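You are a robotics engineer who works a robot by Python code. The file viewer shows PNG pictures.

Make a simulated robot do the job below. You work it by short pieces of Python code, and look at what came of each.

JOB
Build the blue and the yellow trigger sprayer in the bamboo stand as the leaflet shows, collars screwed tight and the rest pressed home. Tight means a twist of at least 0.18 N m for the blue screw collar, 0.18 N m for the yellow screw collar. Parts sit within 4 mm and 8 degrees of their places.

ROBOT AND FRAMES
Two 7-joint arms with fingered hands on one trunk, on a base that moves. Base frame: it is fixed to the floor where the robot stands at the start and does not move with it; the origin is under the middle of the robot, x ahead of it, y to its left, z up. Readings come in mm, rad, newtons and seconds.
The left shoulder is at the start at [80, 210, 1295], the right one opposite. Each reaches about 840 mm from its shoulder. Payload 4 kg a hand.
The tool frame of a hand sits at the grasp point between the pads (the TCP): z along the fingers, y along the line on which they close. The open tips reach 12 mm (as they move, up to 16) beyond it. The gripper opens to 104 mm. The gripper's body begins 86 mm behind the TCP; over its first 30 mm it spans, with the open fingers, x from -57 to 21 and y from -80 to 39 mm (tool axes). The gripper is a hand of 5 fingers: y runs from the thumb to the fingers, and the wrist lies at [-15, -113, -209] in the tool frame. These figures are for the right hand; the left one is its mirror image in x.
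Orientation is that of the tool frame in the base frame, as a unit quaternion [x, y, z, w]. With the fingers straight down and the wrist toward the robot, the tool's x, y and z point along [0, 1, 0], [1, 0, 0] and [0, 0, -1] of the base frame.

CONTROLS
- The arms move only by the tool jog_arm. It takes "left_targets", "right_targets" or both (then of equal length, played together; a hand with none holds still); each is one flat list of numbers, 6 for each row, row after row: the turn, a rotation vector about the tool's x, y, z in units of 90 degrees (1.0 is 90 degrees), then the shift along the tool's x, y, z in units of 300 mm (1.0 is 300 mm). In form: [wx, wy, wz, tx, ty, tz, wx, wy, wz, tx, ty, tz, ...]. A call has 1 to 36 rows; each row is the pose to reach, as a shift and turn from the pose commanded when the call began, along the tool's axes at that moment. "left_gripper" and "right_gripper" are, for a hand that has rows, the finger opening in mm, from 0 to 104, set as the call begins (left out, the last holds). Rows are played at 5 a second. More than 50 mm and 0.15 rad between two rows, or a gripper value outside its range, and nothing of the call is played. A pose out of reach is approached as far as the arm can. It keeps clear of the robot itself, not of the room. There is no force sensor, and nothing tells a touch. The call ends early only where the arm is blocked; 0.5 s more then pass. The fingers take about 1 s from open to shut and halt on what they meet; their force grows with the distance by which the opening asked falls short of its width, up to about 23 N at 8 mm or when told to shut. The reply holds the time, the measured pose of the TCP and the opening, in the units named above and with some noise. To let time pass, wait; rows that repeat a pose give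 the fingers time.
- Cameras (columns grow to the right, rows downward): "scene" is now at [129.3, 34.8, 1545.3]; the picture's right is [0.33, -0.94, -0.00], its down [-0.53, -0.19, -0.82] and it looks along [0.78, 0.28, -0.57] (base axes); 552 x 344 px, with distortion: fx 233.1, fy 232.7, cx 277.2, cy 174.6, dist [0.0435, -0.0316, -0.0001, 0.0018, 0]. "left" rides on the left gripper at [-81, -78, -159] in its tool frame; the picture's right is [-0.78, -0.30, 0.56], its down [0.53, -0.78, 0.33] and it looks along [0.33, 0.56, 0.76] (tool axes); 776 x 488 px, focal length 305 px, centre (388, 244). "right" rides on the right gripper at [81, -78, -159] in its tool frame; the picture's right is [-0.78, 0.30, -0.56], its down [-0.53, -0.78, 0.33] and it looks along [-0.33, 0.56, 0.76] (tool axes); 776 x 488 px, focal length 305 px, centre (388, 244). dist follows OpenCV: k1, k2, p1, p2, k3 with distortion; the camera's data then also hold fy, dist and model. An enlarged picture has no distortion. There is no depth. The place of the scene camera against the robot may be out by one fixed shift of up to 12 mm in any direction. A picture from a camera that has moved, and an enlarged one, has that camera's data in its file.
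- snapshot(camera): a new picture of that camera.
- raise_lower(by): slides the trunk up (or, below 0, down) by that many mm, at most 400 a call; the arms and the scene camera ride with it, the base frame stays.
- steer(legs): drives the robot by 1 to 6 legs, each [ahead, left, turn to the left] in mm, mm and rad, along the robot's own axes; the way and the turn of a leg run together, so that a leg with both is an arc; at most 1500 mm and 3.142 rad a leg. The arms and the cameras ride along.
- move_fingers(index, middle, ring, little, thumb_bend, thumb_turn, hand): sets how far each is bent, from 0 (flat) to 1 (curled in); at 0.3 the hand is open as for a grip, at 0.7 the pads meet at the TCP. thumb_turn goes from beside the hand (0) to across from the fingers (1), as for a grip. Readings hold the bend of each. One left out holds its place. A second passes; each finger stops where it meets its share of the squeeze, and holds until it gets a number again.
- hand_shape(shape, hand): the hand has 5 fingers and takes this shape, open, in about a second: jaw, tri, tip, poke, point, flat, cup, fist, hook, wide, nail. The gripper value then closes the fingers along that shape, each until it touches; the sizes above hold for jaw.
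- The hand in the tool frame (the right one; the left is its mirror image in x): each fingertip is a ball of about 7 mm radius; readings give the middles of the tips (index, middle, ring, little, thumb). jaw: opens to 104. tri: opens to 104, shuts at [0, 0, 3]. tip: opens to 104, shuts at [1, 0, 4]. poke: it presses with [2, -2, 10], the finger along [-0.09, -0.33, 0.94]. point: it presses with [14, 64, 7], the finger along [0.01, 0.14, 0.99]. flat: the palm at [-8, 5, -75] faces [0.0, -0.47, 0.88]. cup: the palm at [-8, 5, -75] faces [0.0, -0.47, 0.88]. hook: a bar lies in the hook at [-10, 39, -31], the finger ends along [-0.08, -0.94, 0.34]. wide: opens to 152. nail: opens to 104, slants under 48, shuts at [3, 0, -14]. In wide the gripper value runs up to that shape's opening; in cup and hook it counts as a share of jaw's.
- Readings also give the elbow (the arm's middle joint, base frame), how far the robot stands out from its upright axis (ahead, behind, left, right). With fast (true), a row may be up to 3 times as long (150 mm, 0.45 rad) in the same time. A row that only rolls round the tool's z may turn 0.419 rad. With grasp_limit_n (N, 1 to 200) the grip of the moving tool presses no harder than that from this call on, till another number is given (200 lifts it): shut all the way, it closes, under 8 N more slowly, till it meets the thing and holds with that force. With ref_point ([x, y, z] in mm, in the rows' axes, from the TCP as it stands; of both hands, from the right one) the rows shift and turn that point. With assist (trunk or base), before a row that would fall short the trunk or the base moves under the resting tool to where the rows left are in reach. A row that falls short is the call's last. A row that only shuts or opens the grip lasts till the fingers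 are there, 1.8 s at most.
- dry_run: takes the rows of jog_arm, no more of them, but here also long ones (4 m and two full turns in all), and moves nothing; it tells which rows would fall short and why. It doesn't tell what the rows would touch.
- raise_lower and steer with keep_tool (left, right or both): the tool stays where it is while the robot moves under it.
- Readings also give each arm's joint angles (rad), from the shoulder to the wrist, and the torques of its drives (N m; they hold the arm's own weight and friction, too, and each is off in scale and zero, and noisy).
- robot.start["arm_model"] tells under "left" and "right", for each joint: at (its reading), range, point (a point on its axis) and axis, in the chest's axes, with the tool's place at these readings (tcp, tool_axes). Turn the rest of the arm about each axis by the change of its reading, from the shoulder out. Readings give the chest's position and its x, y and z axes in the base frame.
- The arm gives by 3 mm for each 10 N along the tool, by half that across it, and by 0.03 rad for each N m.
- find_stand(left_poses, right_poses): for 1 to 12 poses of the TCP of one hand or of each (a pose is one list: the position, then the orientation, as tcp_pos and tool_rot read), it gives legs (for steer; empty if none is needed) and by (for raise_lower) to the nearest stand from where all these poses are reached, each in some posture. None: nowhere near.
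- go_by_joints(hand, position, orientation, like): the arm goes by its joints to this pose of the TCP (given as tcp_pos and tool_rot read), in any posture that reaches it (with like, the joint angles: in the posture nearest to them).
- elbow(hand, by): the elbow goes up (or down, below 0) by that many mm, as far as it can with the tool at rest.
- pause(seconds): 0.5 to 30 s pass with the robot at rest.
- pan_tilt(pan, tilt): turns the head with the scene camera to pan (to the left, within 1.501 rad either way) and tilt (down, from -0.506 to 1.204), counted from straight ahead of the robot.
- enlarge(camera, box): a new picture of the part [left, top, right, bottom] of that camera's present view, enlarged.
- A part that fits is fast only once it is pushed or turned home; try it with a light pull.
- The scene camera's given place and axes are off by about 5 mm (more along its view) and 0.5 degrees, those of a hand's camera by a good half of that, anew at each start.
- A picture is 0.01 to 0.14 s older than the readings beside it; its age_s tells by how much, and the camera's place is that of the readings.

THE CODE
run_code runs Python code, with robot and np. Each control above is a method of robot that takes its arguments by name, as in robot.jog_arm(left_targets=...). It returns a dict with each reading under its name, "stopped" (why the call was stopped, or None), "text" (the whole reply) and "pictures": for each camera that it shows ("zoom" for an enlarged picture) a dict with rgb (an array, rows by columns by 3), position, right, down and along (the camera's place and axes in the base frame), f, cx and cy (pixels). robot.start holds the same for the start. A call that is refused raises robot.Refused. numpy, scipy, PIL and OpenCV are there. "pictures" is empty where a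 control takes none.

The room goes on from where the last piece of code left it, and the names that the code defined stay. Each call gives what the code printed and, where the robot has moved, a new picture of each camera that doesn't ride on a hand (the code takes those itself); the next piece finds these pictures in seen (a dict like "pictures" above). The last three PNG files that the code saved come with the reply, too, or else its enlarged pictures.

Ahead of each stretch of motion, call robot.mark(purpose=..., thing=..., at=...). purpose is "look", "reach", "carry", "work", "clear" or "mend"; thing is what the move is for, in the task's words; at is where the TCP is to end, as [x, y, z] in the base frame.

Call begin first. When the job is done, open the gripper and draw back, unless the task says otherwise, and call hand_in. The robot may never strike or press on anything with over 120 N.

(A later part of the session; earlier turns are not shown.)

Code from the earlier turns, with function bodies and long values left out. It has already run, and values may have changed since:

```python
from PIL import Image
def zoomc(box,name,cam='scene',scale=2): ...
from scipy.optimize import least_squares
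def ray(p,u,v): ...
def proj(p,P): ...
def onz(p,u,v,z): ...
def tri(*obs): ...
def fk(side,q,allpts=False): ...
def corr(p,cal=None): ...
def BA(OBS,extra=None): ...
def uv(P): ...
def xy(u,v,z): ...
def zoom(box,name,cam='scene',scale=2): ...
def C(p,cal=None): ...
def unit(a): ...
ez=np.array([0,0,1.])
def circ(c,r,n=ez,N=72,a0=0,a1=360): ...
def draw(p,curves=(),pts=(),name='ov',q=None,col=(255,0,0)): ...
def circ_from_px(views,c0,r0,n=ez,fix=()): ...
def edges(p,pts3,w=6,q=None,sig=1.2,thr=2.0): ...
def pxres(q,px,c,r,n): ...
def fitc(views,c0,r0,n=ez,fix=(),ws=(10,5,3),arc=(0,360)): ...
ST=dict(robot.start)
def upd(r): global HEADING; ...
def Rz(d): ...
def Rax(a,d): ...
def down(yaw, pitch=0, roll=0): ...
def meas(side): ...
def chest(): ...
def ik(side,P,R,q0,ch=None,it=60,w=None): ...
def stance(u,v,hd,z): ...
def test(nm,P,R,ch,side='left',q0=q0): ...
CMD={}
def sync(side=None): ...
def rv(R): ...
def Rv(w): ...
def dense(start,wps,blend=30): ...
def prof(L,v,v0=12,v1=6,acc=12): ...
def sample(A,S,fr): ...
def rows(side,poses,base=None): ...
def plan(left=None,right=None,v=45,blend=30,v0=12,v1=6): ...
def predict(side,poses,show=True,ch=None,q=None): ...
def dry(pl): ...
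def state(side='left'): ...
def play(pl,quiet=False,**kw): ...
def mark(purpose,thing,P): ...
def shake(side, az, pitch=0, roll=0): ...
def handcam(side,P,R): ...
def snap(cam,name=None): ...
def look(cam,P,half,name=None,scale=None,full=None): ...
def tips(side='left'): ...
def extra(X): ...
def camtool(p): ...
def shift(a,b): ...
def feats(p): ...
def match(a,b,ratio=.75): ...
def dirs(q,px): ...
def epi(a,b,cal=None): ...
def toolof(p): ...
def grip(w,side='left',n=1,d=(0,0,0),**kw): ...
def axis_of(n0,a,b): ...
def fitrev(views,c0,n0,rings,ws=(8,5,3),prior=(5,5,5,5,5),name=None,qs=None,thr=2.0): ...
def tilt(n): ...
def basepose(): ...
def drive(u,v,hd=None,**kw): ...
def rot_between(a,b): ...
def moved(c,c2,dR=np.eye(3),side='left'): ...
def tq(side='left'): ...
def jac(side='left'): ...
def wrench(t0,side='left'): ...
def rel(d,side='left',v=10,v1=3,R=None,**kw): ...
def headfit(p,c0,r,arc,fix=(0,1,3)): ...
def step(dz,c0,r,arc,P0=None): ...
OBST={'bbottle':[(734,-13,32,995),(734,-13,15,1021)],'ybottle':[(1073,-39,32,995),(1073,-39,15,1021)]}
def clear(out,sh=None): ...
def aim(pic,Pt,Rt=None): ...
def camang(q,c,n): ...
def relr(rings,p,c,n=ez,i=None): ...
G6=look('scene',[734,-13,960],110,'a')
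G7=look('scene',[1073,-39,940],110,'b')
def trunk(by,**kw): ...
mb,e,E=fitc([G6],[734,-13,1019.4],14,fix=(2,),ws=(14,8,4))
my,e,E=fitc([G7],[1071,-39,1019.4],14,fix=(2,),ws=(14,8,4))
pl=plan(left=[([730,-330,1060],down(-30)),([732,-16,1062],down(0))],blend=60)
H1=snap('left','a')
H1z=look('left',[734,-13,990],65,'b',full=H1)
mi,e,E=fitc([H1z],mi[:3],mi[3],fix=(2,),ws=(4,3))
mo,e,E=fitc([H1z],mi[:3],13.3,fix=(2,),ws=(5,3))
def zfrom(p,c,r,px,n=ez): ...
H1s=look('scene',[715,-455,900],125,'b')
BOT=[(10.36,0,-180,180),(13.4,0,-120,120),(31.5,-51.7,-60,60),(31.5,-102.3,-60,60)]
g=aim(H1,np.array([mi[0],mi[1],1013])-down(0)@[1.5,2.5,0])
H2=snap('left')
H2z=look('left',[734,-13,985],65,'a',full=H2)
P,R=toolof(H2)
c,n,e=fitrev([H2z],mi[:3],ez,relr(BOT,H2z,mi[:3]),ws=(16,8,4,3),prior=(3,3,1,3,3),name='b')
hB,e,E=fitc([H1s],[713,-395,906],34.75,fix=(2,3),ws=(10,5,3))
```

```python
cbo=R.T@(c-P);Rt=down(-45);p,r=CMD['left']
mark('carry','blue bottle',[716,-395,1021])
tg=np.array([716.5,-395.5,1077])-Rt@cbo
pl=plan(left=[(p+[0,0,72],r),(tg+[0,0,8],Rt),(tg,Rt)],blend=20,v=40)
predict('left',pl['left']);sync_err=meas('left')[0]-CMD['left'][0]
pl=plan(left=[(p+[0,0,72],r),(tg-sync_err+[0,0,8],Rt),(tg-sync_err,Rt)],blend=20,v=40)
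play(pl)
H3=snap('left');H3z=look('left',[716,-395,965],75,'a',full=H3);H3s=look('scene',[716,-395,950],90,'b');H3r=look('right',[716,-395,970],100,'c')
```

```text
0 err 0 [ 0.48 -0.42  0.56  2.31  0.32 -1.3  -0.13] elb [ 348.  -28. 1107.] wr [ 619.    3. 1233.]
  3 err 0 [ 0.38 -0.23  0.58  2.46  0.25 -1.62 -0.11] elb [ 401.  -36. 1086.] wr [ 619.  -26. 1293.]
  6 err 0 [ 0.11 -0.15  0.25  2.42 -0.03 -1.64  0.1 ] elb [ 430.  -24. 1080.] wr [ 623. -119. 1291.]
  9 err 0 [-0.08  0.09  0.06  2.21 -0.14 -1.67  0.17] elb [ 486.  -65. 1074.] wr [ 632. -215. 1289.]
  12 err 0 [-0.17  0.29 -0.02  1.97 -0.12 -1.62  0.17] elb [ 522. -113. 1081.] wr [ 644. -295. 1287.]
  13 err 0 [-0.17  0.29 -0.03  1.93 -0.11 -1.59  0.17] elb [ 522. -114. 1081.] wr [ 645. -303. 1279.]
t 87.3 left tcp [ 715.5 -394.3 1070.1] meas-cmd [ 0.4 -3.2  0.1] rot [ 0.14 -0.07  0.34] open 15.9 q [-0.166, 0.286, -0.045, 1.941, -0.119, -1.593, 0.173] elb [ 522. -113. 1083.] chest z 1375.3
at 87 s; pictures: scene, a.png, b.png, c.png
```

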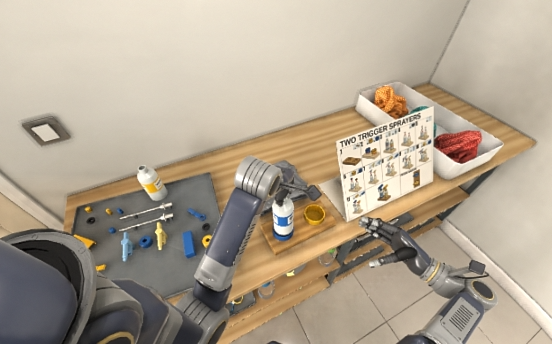

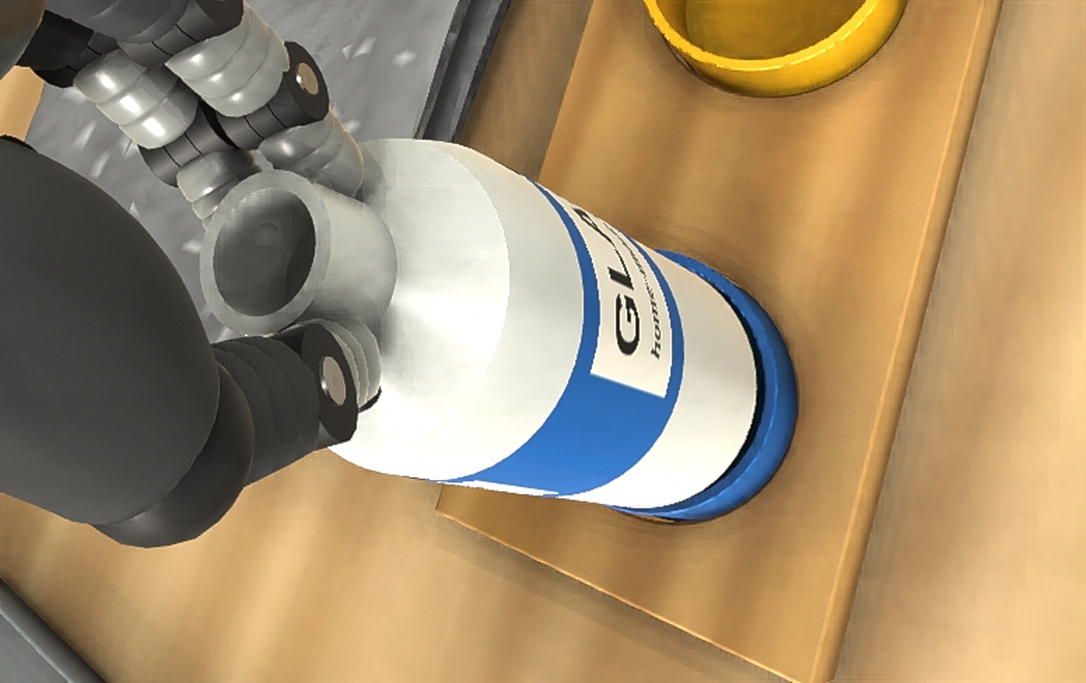

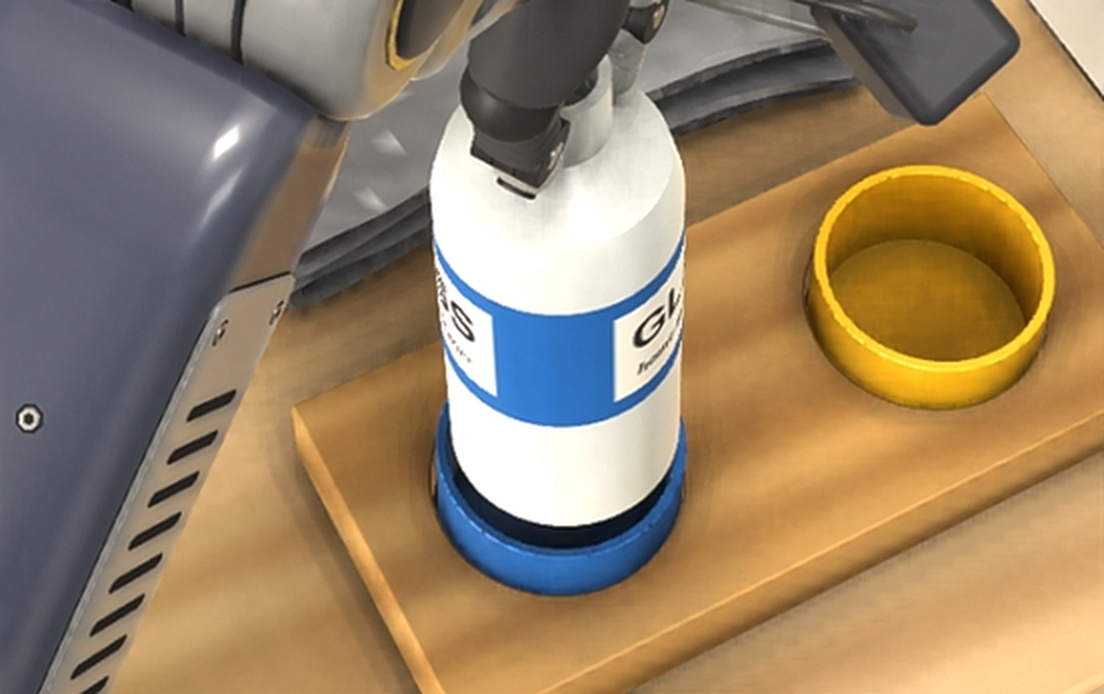

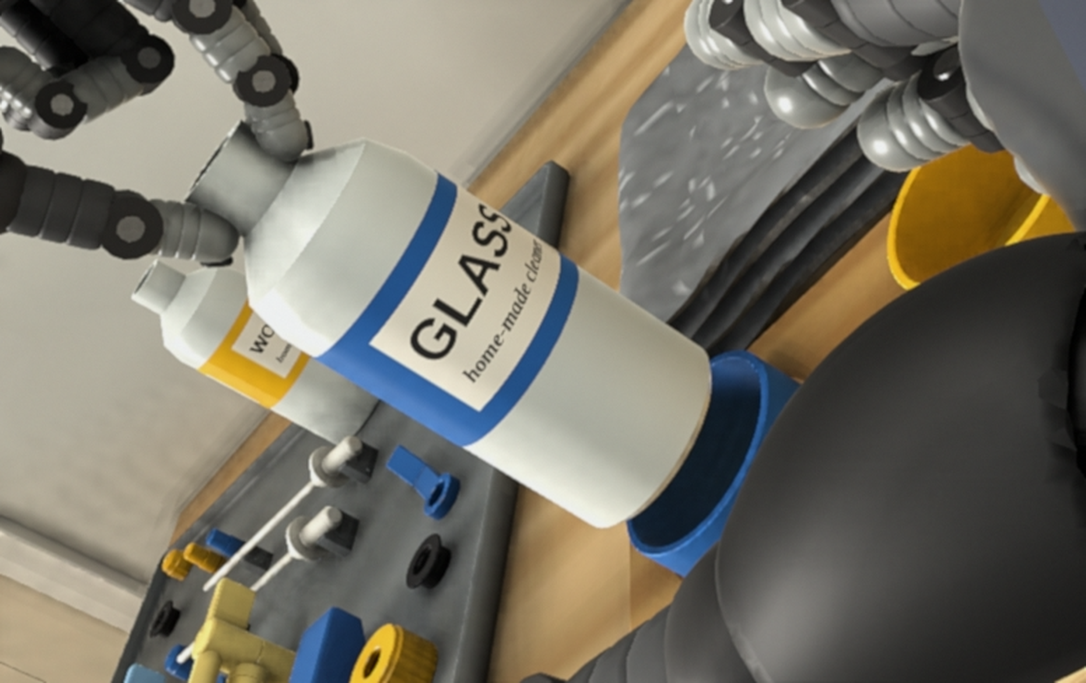

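```python
P,R=toolof(H3);c0=P+R@cbo
def bottlefit(p,c0,mouth,boot0,name=None,arc=(-60,60)):
    rg=BOT if mouth else [(31.5,-51.7,-75,75),(31.5,-102.3,-75,75)]
    c,n,e=fitrev([p],c0,ez,relr(rg,p,c0),ws=(20,10,5,3),prior=(5,5,.3,3,3))
    t=camang(C(p),np.array(boot0),ez)
    b,e2,E=fitc([p],boot0,31.75,fix=(2,3),ws=(10,5,3),arc=(t+arc[0],t+arc[1]))
    bot=c-156*n
    print(p['cam'],'mouth',c,'tilt',tilt(n),e,'bottom',bot,'boot',b[:3],e2,'need',(b[:3]-bot))
    if name: draw(p,[circ(c+g[1]*n,g[0],n) for g in BOT]+[circ(c-152*n,31.3,n),circ(b[:3],31.75),circ(b[:3],34.75)],name=name)
    return c,n,b[:3]
f1=bottlefit(H3z,c0,True,[716.5,-395.5,906],'a')
f2=bottlefit(H3s,c0+[-3.5,-1.5,0],False,[713,-397,906],'b')
f3=bottlefit(H3r,c0,False,[716,-395,906],'c',arc=(-90,60))
```

```text
left mouth [ 717.15 -393.35 1075.7 ] tilt [3.02 0.26] 0.29 bottom [ 708.92 -394.07  919.92] boot [ 714.34 -393.74  906.  ] 0.77 need [  5.42   0.32 -13.92]
scene mouth [ 712.42 -392.28 1075.78] tilt [-0.63  2.28] 0.49 bottom [ 714.13 -398.49  919.91] boot [ 715.47 -399.22  906.  ] 0.29 need [  1.34  -0.73 -13.91]
right mouth [ 724.34 -385.67 1075.73] tilt [3.69 0.37] 0.07 bottom [ 714.3  -386.69  920.06] boot [ 717.14 -388.64  906.  ] 0.26 need [  2.84  -1.95 -14.06]
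at 87 s; pictures: a.png, b.png, c.png
```

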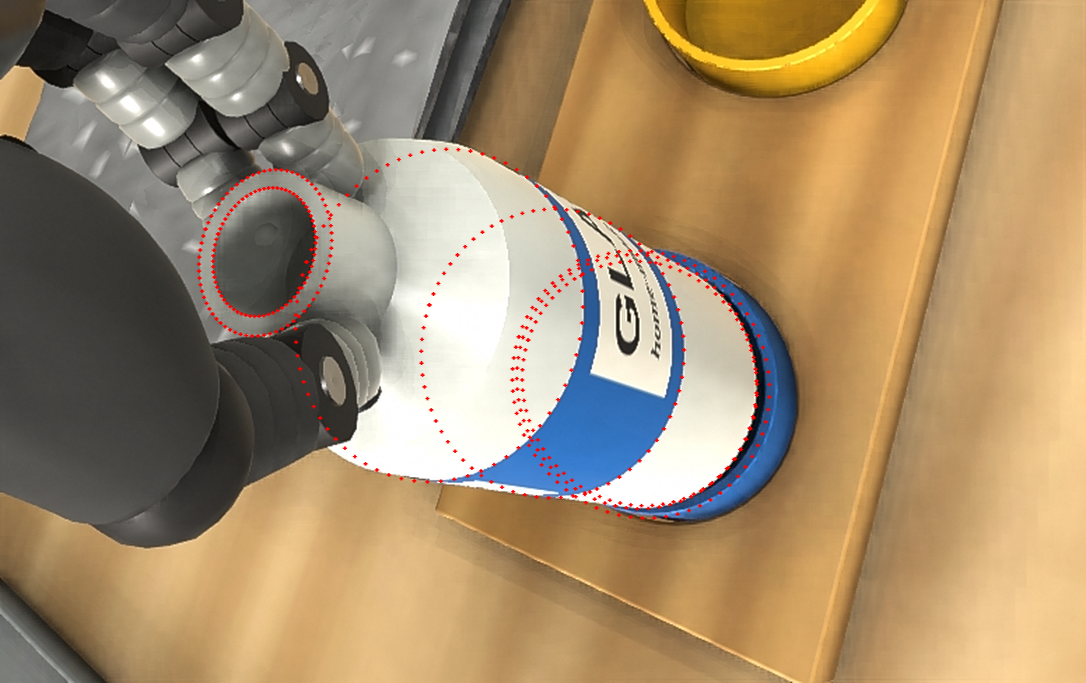

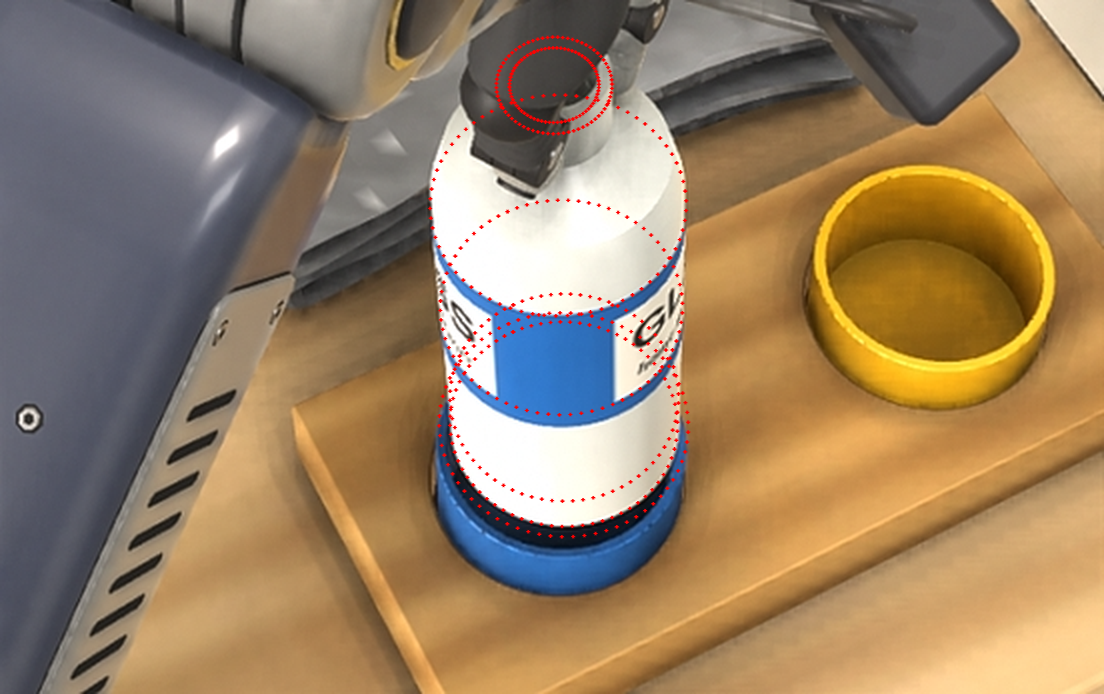

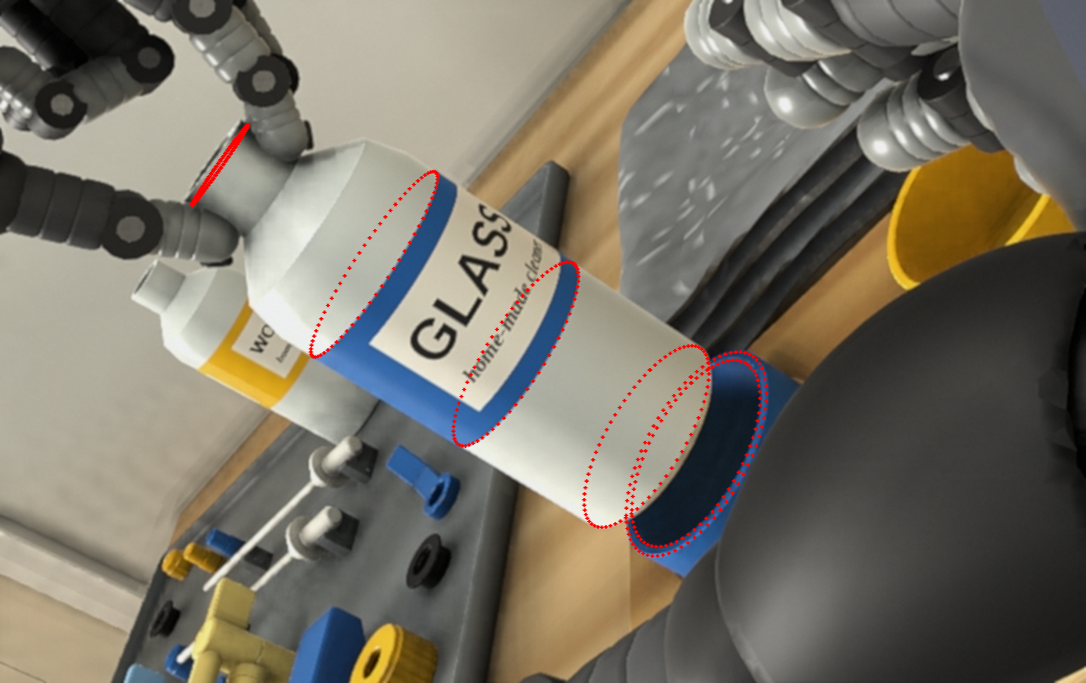

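```python
def ringfit(p,c0,rings,ws=(4,3),name=None):
    return fitrev([p],c0,ez,relr(rings,p,c0),ws=ws,prior=(5,5,.01,.01,.01),name=name)
q=C(H3z)
b1=ringfit(H3z,[712.1,-395.3,906],[(31.75,0,-40,40),(34.75,0,-85,85)],name='a');print(b1,b1[0]-(f1[0]-156*f1[1]))
b2=ringfit(H3s,[712.8,-397.6,906],[(31.75,0,-60,60),(34.75,0,-100,100)],name='b');print(b2,b2[0]-(f2[0]-156*f2[1]))
def lateral(items):
    """items: (pic, point, offset seen); solve the horizontal offset from the cross-view parts"""
    A=[];b=[]
    for p,P,d in items:
        v=np.array(P)-C(p)['position'];l=unit([-v[1],v[0],0]);A.append(l[:2]);b.append(l[:2]@np.array(d)[:2])
    x,res,_,_=np.linalg.lstsq(np.array(A),np.array(b),rcond=None);return x,(np.array(A)@x-b).round(2)
print(lateral([(H3z,b1[0],b1[0]-(f1[0]-156*f1[1])),(H3s,b1[0],b2[0]-(f2[0]-156*f2[1])),(H3r,b1[0],f3[2]-(f3[0]-156*f3[1]))]))
print(lateral([(H3z,b1[0],tilt(f1[1])),(H3s,b1[0],tilt(f2[1])),(H3r,b1[0],tilt(f3[1]))]))
```

```text
(array([ 712.68, -394.96,  906.  ]), array([-0., -0.,  1.]), 0.41) [  3.76  -0.89 -13.92]
(array([ 712.73, -396.9 ,  906.  ]), array([0., 0., 1.]), 1.19) [ -1.4    1.59 -13.91]
(array([ 3.86, -1.09]), array([-0.2 ,  0.13,  0.11]))
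(array([3.36, 0.19]), array([-0.08,  0.05,  0.04]))
at 87 s; pictures: a0.png, b0.png
```

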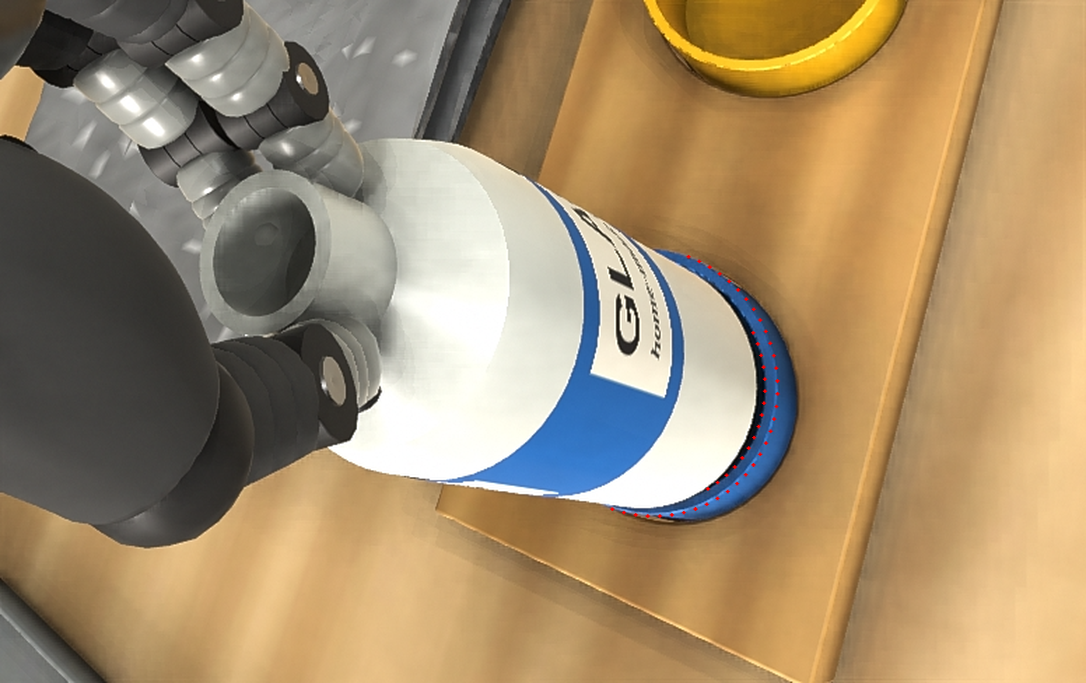

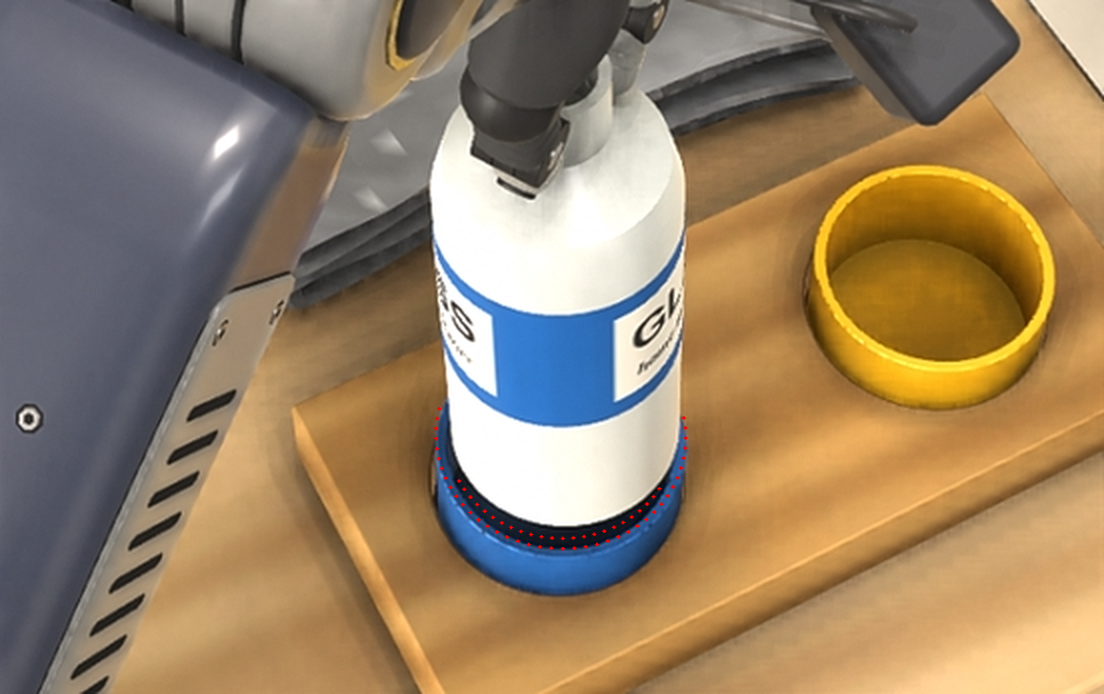

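```python
def nfrom(t): return unit([np.tan(np.radians(t[0])),np.tan(np.radians(t[1])),1])
n=nfrom([3.3,.2]);bot=f1[0]-157.5*n
t1=moved(bot,bot+[3.9,-1.05,-8],rot_between(n,ez))
mark('work','blue bottle',t1[0]-[0,0,40])
T0=tq()
play(plan(left=[t1,(t1[0]-[0,0,14],t1[1])],v=7,blend=0,v1=5));print(wrench(T0))
def press(dz,n=1,v=4,d=None):
    for i in range(n):
        rel([0,0,dz] if d is None else np.array(d)*dz,v=v,quiet=True);m=meas('left')[0];c=CMD['left'][0]
        print('cmd',c.round(1),'meas-cmd',(m-c).round(1),'F',wrench(T0)[0],'open',ST['left_opening'])
press(-18,v=7)
press(-4,2)
H4r=look('right',[716,-395,950],100,'a')
```

```text
t 88.6 left tcp [ 711.3 -392.7 1048.2] meas-cmd [ 1.1 -0.   0. ] rot [-0.2   0.04 -0.18] open 15.9 q [-0.183, 0.199, -0.072, 1.939, -0.18, -1.475, 0.194] elb [ 507.  -91. 1077.] chest z 1375.3
(array([ 0.5,  0.2, -0.4]), array([-2.73,  0.9 , -1.87, -0.28, -0.83,  0.33]), array([-0.48, -0.8 , -0.3 , -0.07, -0.2 , -0.02,  0.04]))
cmd [ 710.2 -392.7 1030.2] meas-cmd [ 1.2 -1.4  1.1] F [-0.5  1.3  2.1] open 15.9
cmd [ 710.2 -392.7 1026.2] meas-cmd [ 2.2 -1.2 -1.2] F [-0.   0.8  1.2] open 15.9
cmd [ 710.2 -392.7 1022.2] meas-cmd [ 0.9 -1.2 -2. ] F [-0.5  1.3  2.1] open 15.9
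at 91 s; pictures: scene, a.png
```

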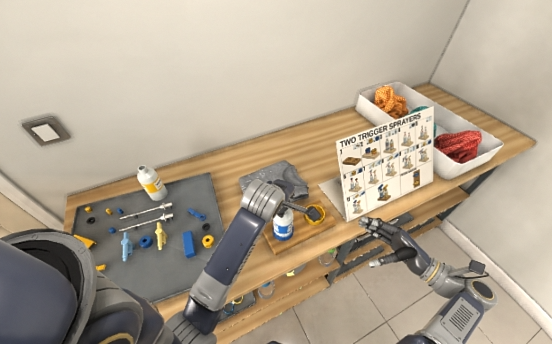

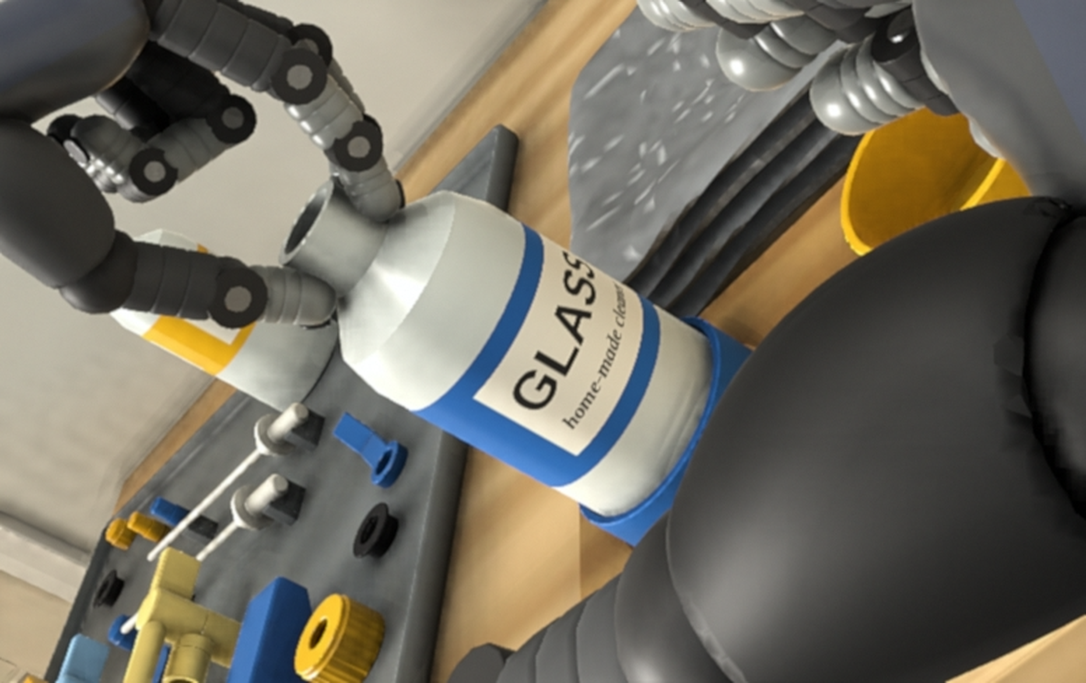

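```python
press(-5,2)
H5r=look('right',[716,-395,930],70,None);H5l=look('left',[713,-395,900],60,None)
press(15,v=7)
H6r=look('right',[716,-395,930],70,None);H6l=look('left',[713,-395,900],60,None)
Image.fromarray(np.hstack([H5r['rgb'][:,350:900],H6r['rgb'][:,350:900]])).save('a.png')
Image.fromarray(np.hstack([H5l['rgb'][:,350:900],H6l['rgb'][:,350:900]])).save('b.png')
```

```text
cmd [ 710.2 -392.7 1017.2] meas-cmd [ 1.1 -1.9  0. ] F [-0.8  1.5 -1.4] open 16.0
cmd [ 710.2 -392.7 1012.2] meas-cmd [ 1.8 -2.4  4.6] F [-0.6  0.7 -8.9] open 16.3
cmd [ 710.2 -392.7 1027.2] meas-cmd [ 1.6 -0.9  0.1] F [-0.2  0.9  0.6] open 16.1
at 93 s; pictures: scene, a.png, b.png
```

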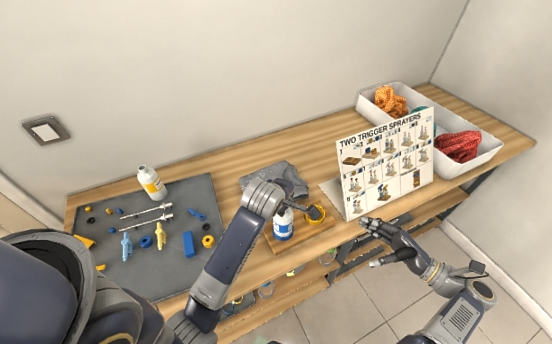

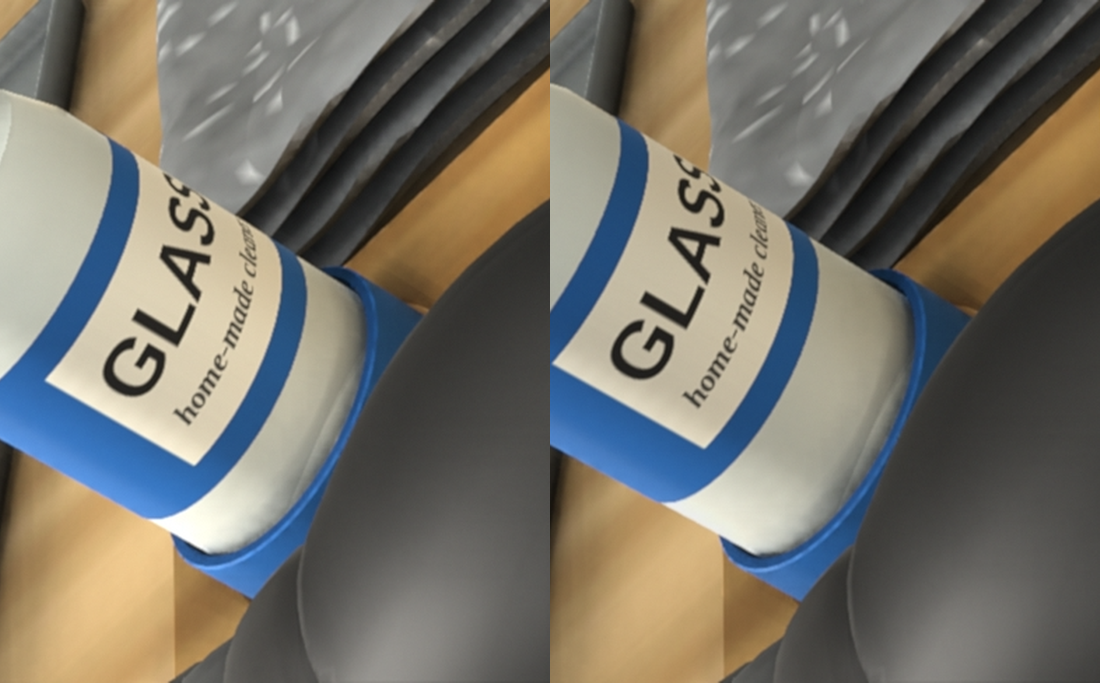

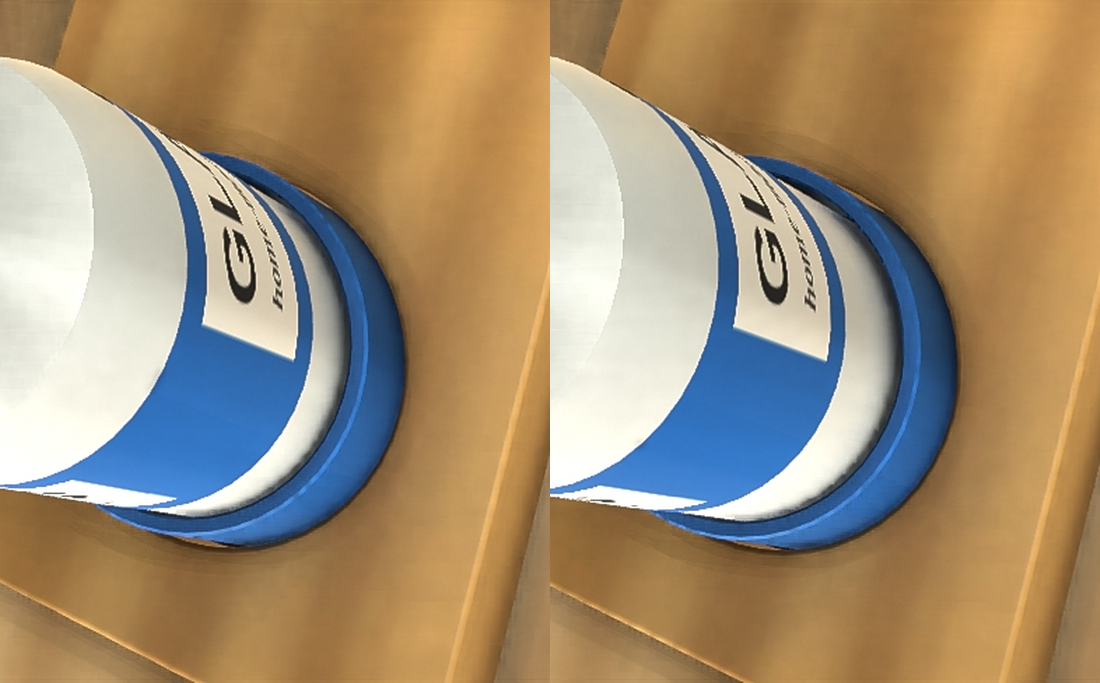

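```python
press(-20,v=7)
press(-5,3)
H7r=look('right',[716,-395,930],70,None)
print(ST['left_fingertips'])
Image.fromarray(np.hstack([H5r['rgb'][:,350:900],H7r['rgb'][:,350:900]])).save('a.png')
```

```text
cmd [ 710.2 -392.7 1007.2] meas-cmd [ 0.2 -1.7  9.5] F [ -0.2   0.3 -14.2] open 16.5
cmd [ 710.2 -392.7 1002.2] meas-cmd [ 3.6 -3.  13.9] F [ -0.8  -1.2 -23.4] open 16.5
cmd [ 710.2 -392.7  997.2] meas-cmd [ 3.3 -4.4 19. ] F [ -1.2  -2.6 -29.7] open 17.1
cmd [ 710.2 -392.7  992.2] meas-cmd [ 3.1 -3.6 22.5] F [ -0.8  -2.3 -36.5] open 17.7
[[-10.6, 11.7, 3.4], [9.0, 12.9, 1.7], [24.7, -4.0, -64.6], [37.8, -5.8, -70.5], [0.4, -20.3, 2.3]]
at 96 s; pictures: scene, a.png
```

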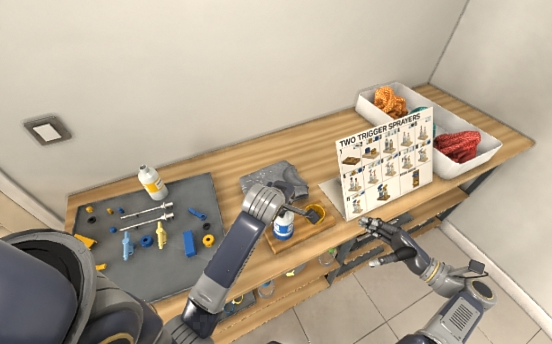

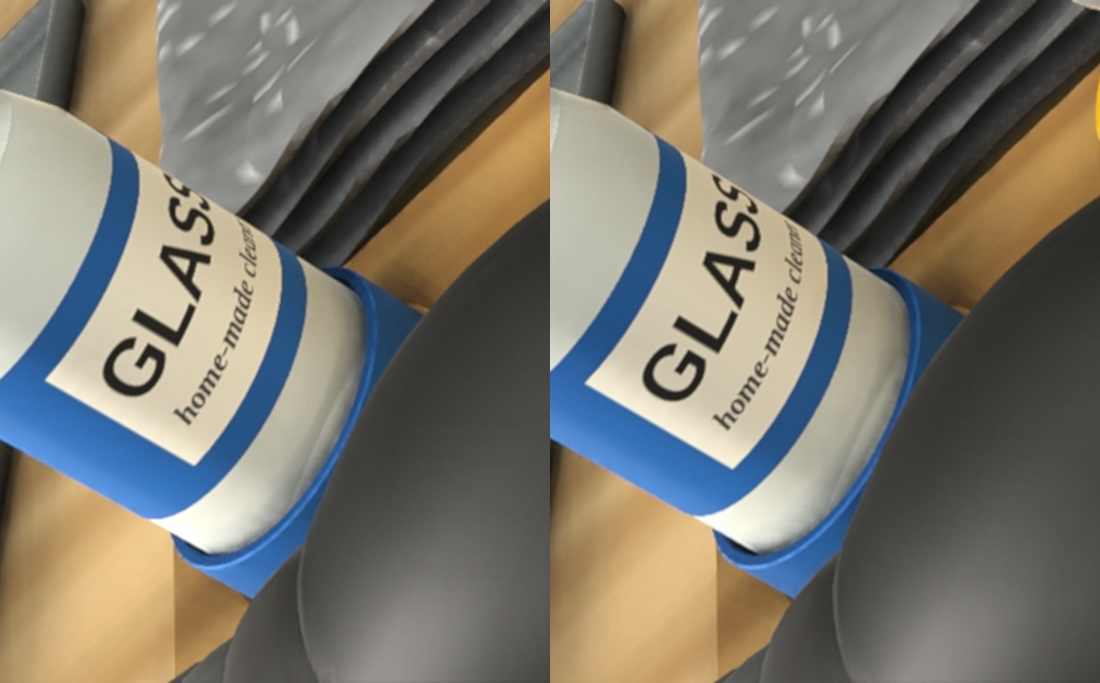

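```python
press(31,v=8)
H8r=look('right',[716,-395,930],70,None)
Image.fromarray(np.hstack([H7r['rgb'][:,350:900],H8r['rgb'][:,350:900]])).save('a.png')
```

```text
cmd [ 710.2 -392.7 1023.2] meas-cmd [ 2.3 -1.7 -0.4] F [-1.7  1.8  1.4] open 15.9
at 97 s; pictures: scene, a.png
```

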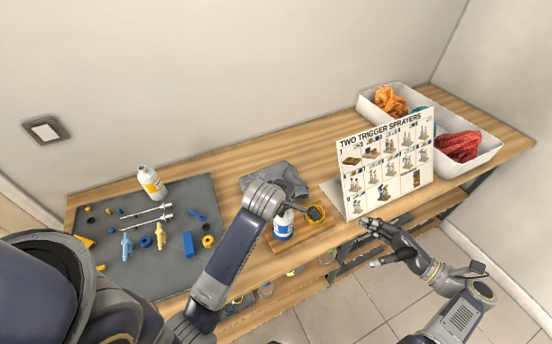

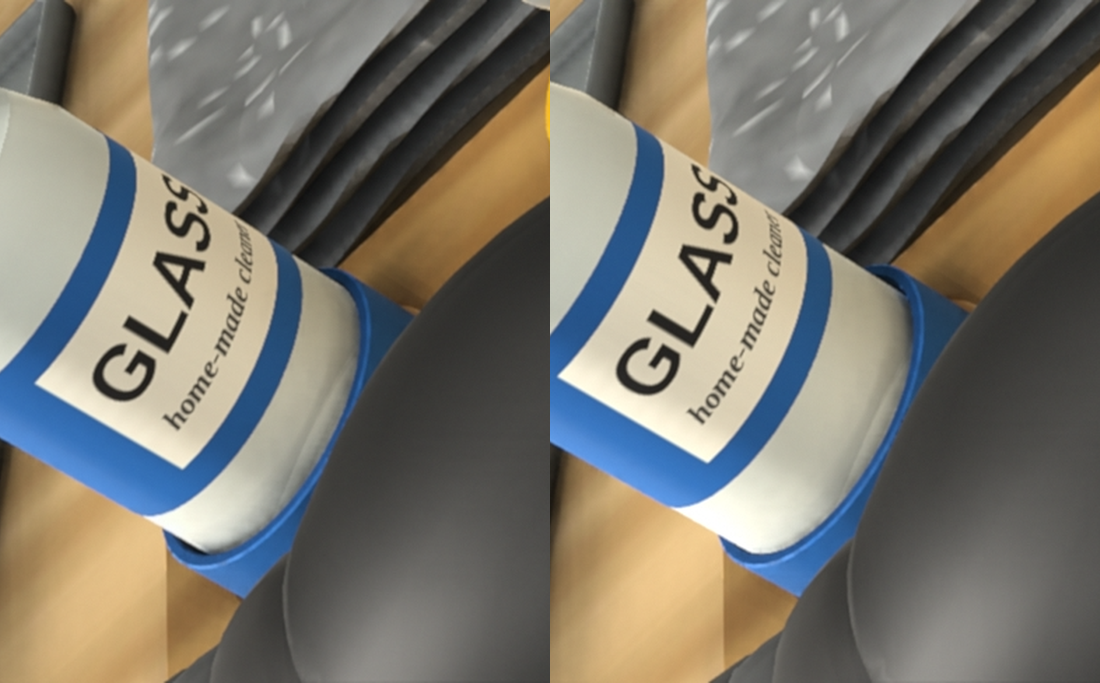

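```python
rel([0,0,-6.3],v=5,quiet=True)
mark('clear','blue bottle',CMD['left'][0]+[0,0,45])
grip(56)
p,r=CMD['left'];OBST.pop('bbottle')
mark('reach','yellow bottle',[1073,-39,1013])
pl=plan(left=[(p+[0,0,55],r),([1068,-42,1062],down(0))],blend=20)
play(pl)
I1=snap('left');I1z=look('left',[1072,-39,990],65,None,full=I1)
c0=np.array([1073,-39,1019.4])
cy,n,e=fitrev([I1z],c0,ez,relr(BOT[:2],I1z,c0),ws=(25,12,6,3),prior=(5,5,.01,.01,.01),name='a');print(cy,tilt(n),e,toolof(I1)[0])
I1r=look('right',[713,-395,965],100,'b');I1s=look('scene',[714,-455,950],130,'c')
```

```text
t 99.6 left tcp [ 712.  -393.7 1017.6] meas-cmd [ 1.8 -1.   0.7] rot [ 0.09 -0.11 -0.01] open 56.2 q [-0.183, 0.138, -0.073, 1.881, -0.188, -1.36, 0.216] elb [ 496.  -75. 1074.] chest z 1375.7
t 103.3 left tcp [1069.3  -43.1 1061.9] meas-cmd [ 1.3 -1.1 -0.1] rot [ 0.14 -0.34  0.14] open 56.2 q [0.644, 0.805, 0.377, 1.159, -0.141, -1.278, -0.225] elb [ 683.  -94. 1154.] chest z 1374.6
[1076.17  -38.15 1019.4 ] [0. 0.] 0.26 [1068.12  -42.64 1062.03]
at 103 s; pictures: scene, a0.png, b.png, c.png
```

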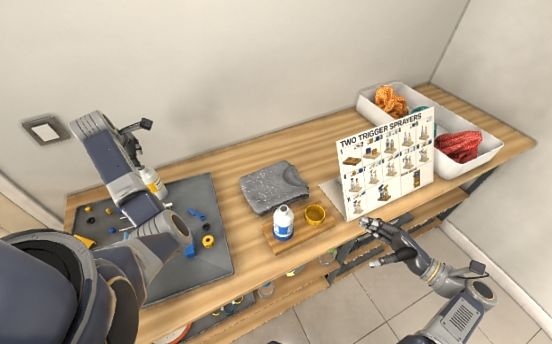

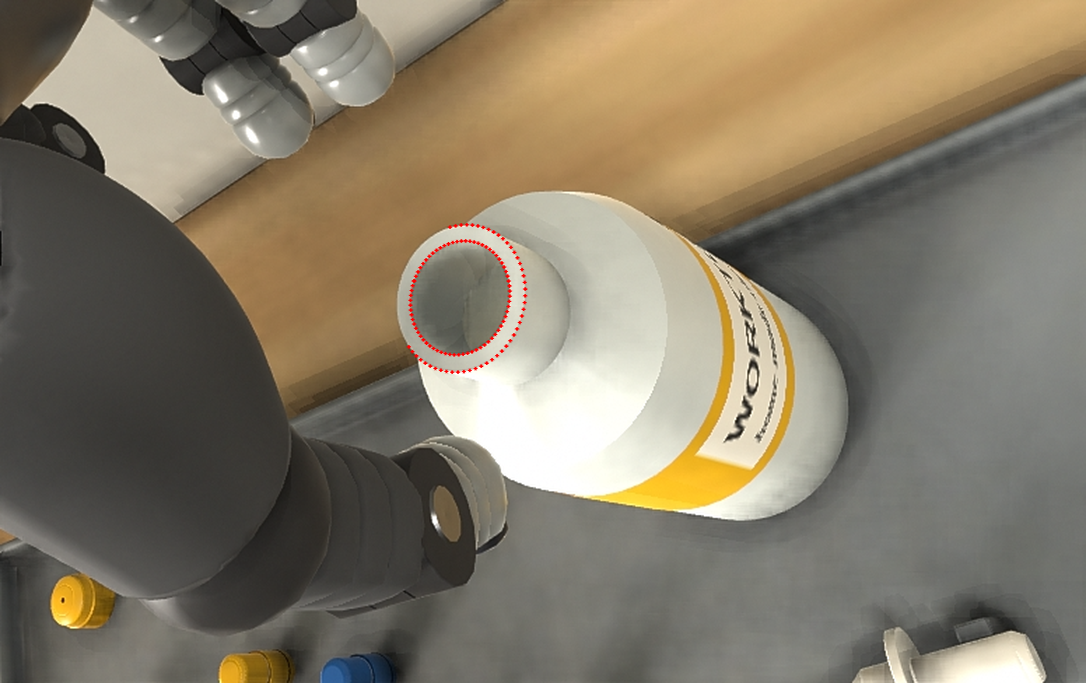

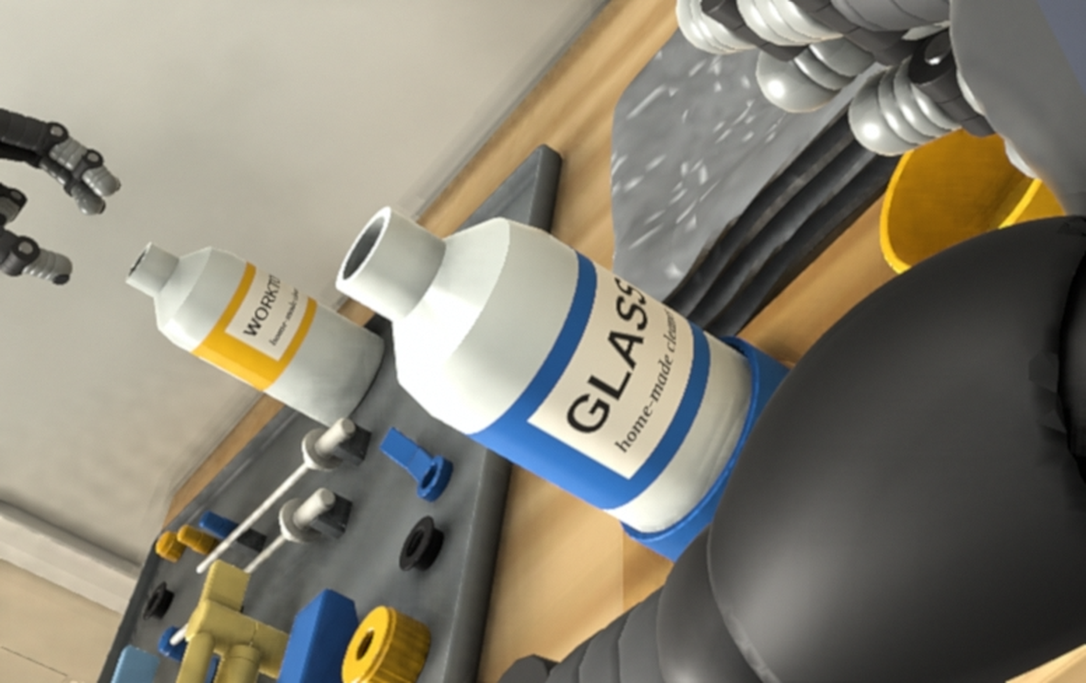

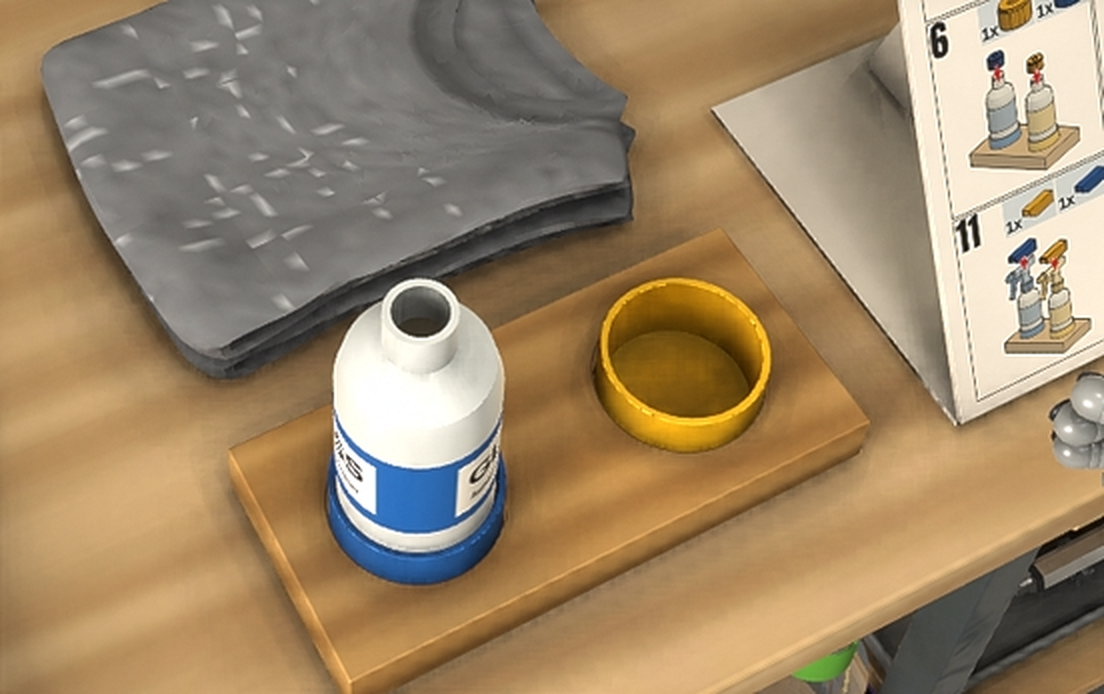

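```python
g=aim(I1,np.array([cy[0],cy[1],1013.5])-down(0)@[1.0,2.2,0])
play(plan(left=[(g[0]+[0,0,25],g[1]),g],v=25,blend=12))
grip(0,grasp_limit_n=14);print(ST['left_fingertips'])
Rt=down(-45);p,r=CMD['left'];mark('carry','yellow bottle',[716,-517,1018])
tg=np.array([715.5,-517.5,1076])-Rt@cbo-(meas('left')[0]-p)
pl=plan(left=[(p+[0,0,80],r),([830,-480,1092],down(-40)),(tg+[0,0,12],Rt),(tg,Rt)],blend=25,v=40)
play(pl)
I3=snap('left');I3z=look('left',[716,-517,965],75,'a',full=I3);I3s=look('scene',[716,-517,950],90,'b');I3r=look('right',[716,-517,990],110,'c')
```

```text
t 105.1 left tcp [1073.9  -40.6 1015.4] meas-cmd [ 0.  -2.1  1.9] rot [ 0.15 -0.17  0.14] open 56.2 q [0.656, 0.764, 0.384, 1.056, -0.126, -1.138, -0.23] elb [ 674.  -92. 1144.] chest z 1374.6
t 107.0 left tcp [1073.6  -40.6 1015.3] meas-cmd [-0.3 -2.1  1.8] rot [ 0.15 -0.17  0.14] open 17.7 q [0.656, 0.763, 0.384, 1.058, -0.126, -1.14, -0.23] elb [ 674.  -92. 1144.] chest z 1374.6
[[-9.3, 14.2, 4.4], [8.9, 16.7, 3.1], [24.4, -6.8, -54.9], [37.3, -8.0, -61.8], [0.2, -19.8, 3.0]]
t 112.3 left tcp [ 714.5 -515.5 1067.8] meas-cmd [ 0.4 -1.3  0.3] rot [-0.07 -0.14 -0.07] open 17.3 q [-0.337, 0.572, -0.056, 1.517, -0.206, -1.482, 0.342] elb [ 550. -191. 1111.] chest z 1373.5
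at 112 s; pictures: scene, a.png, b.png, c.png
```

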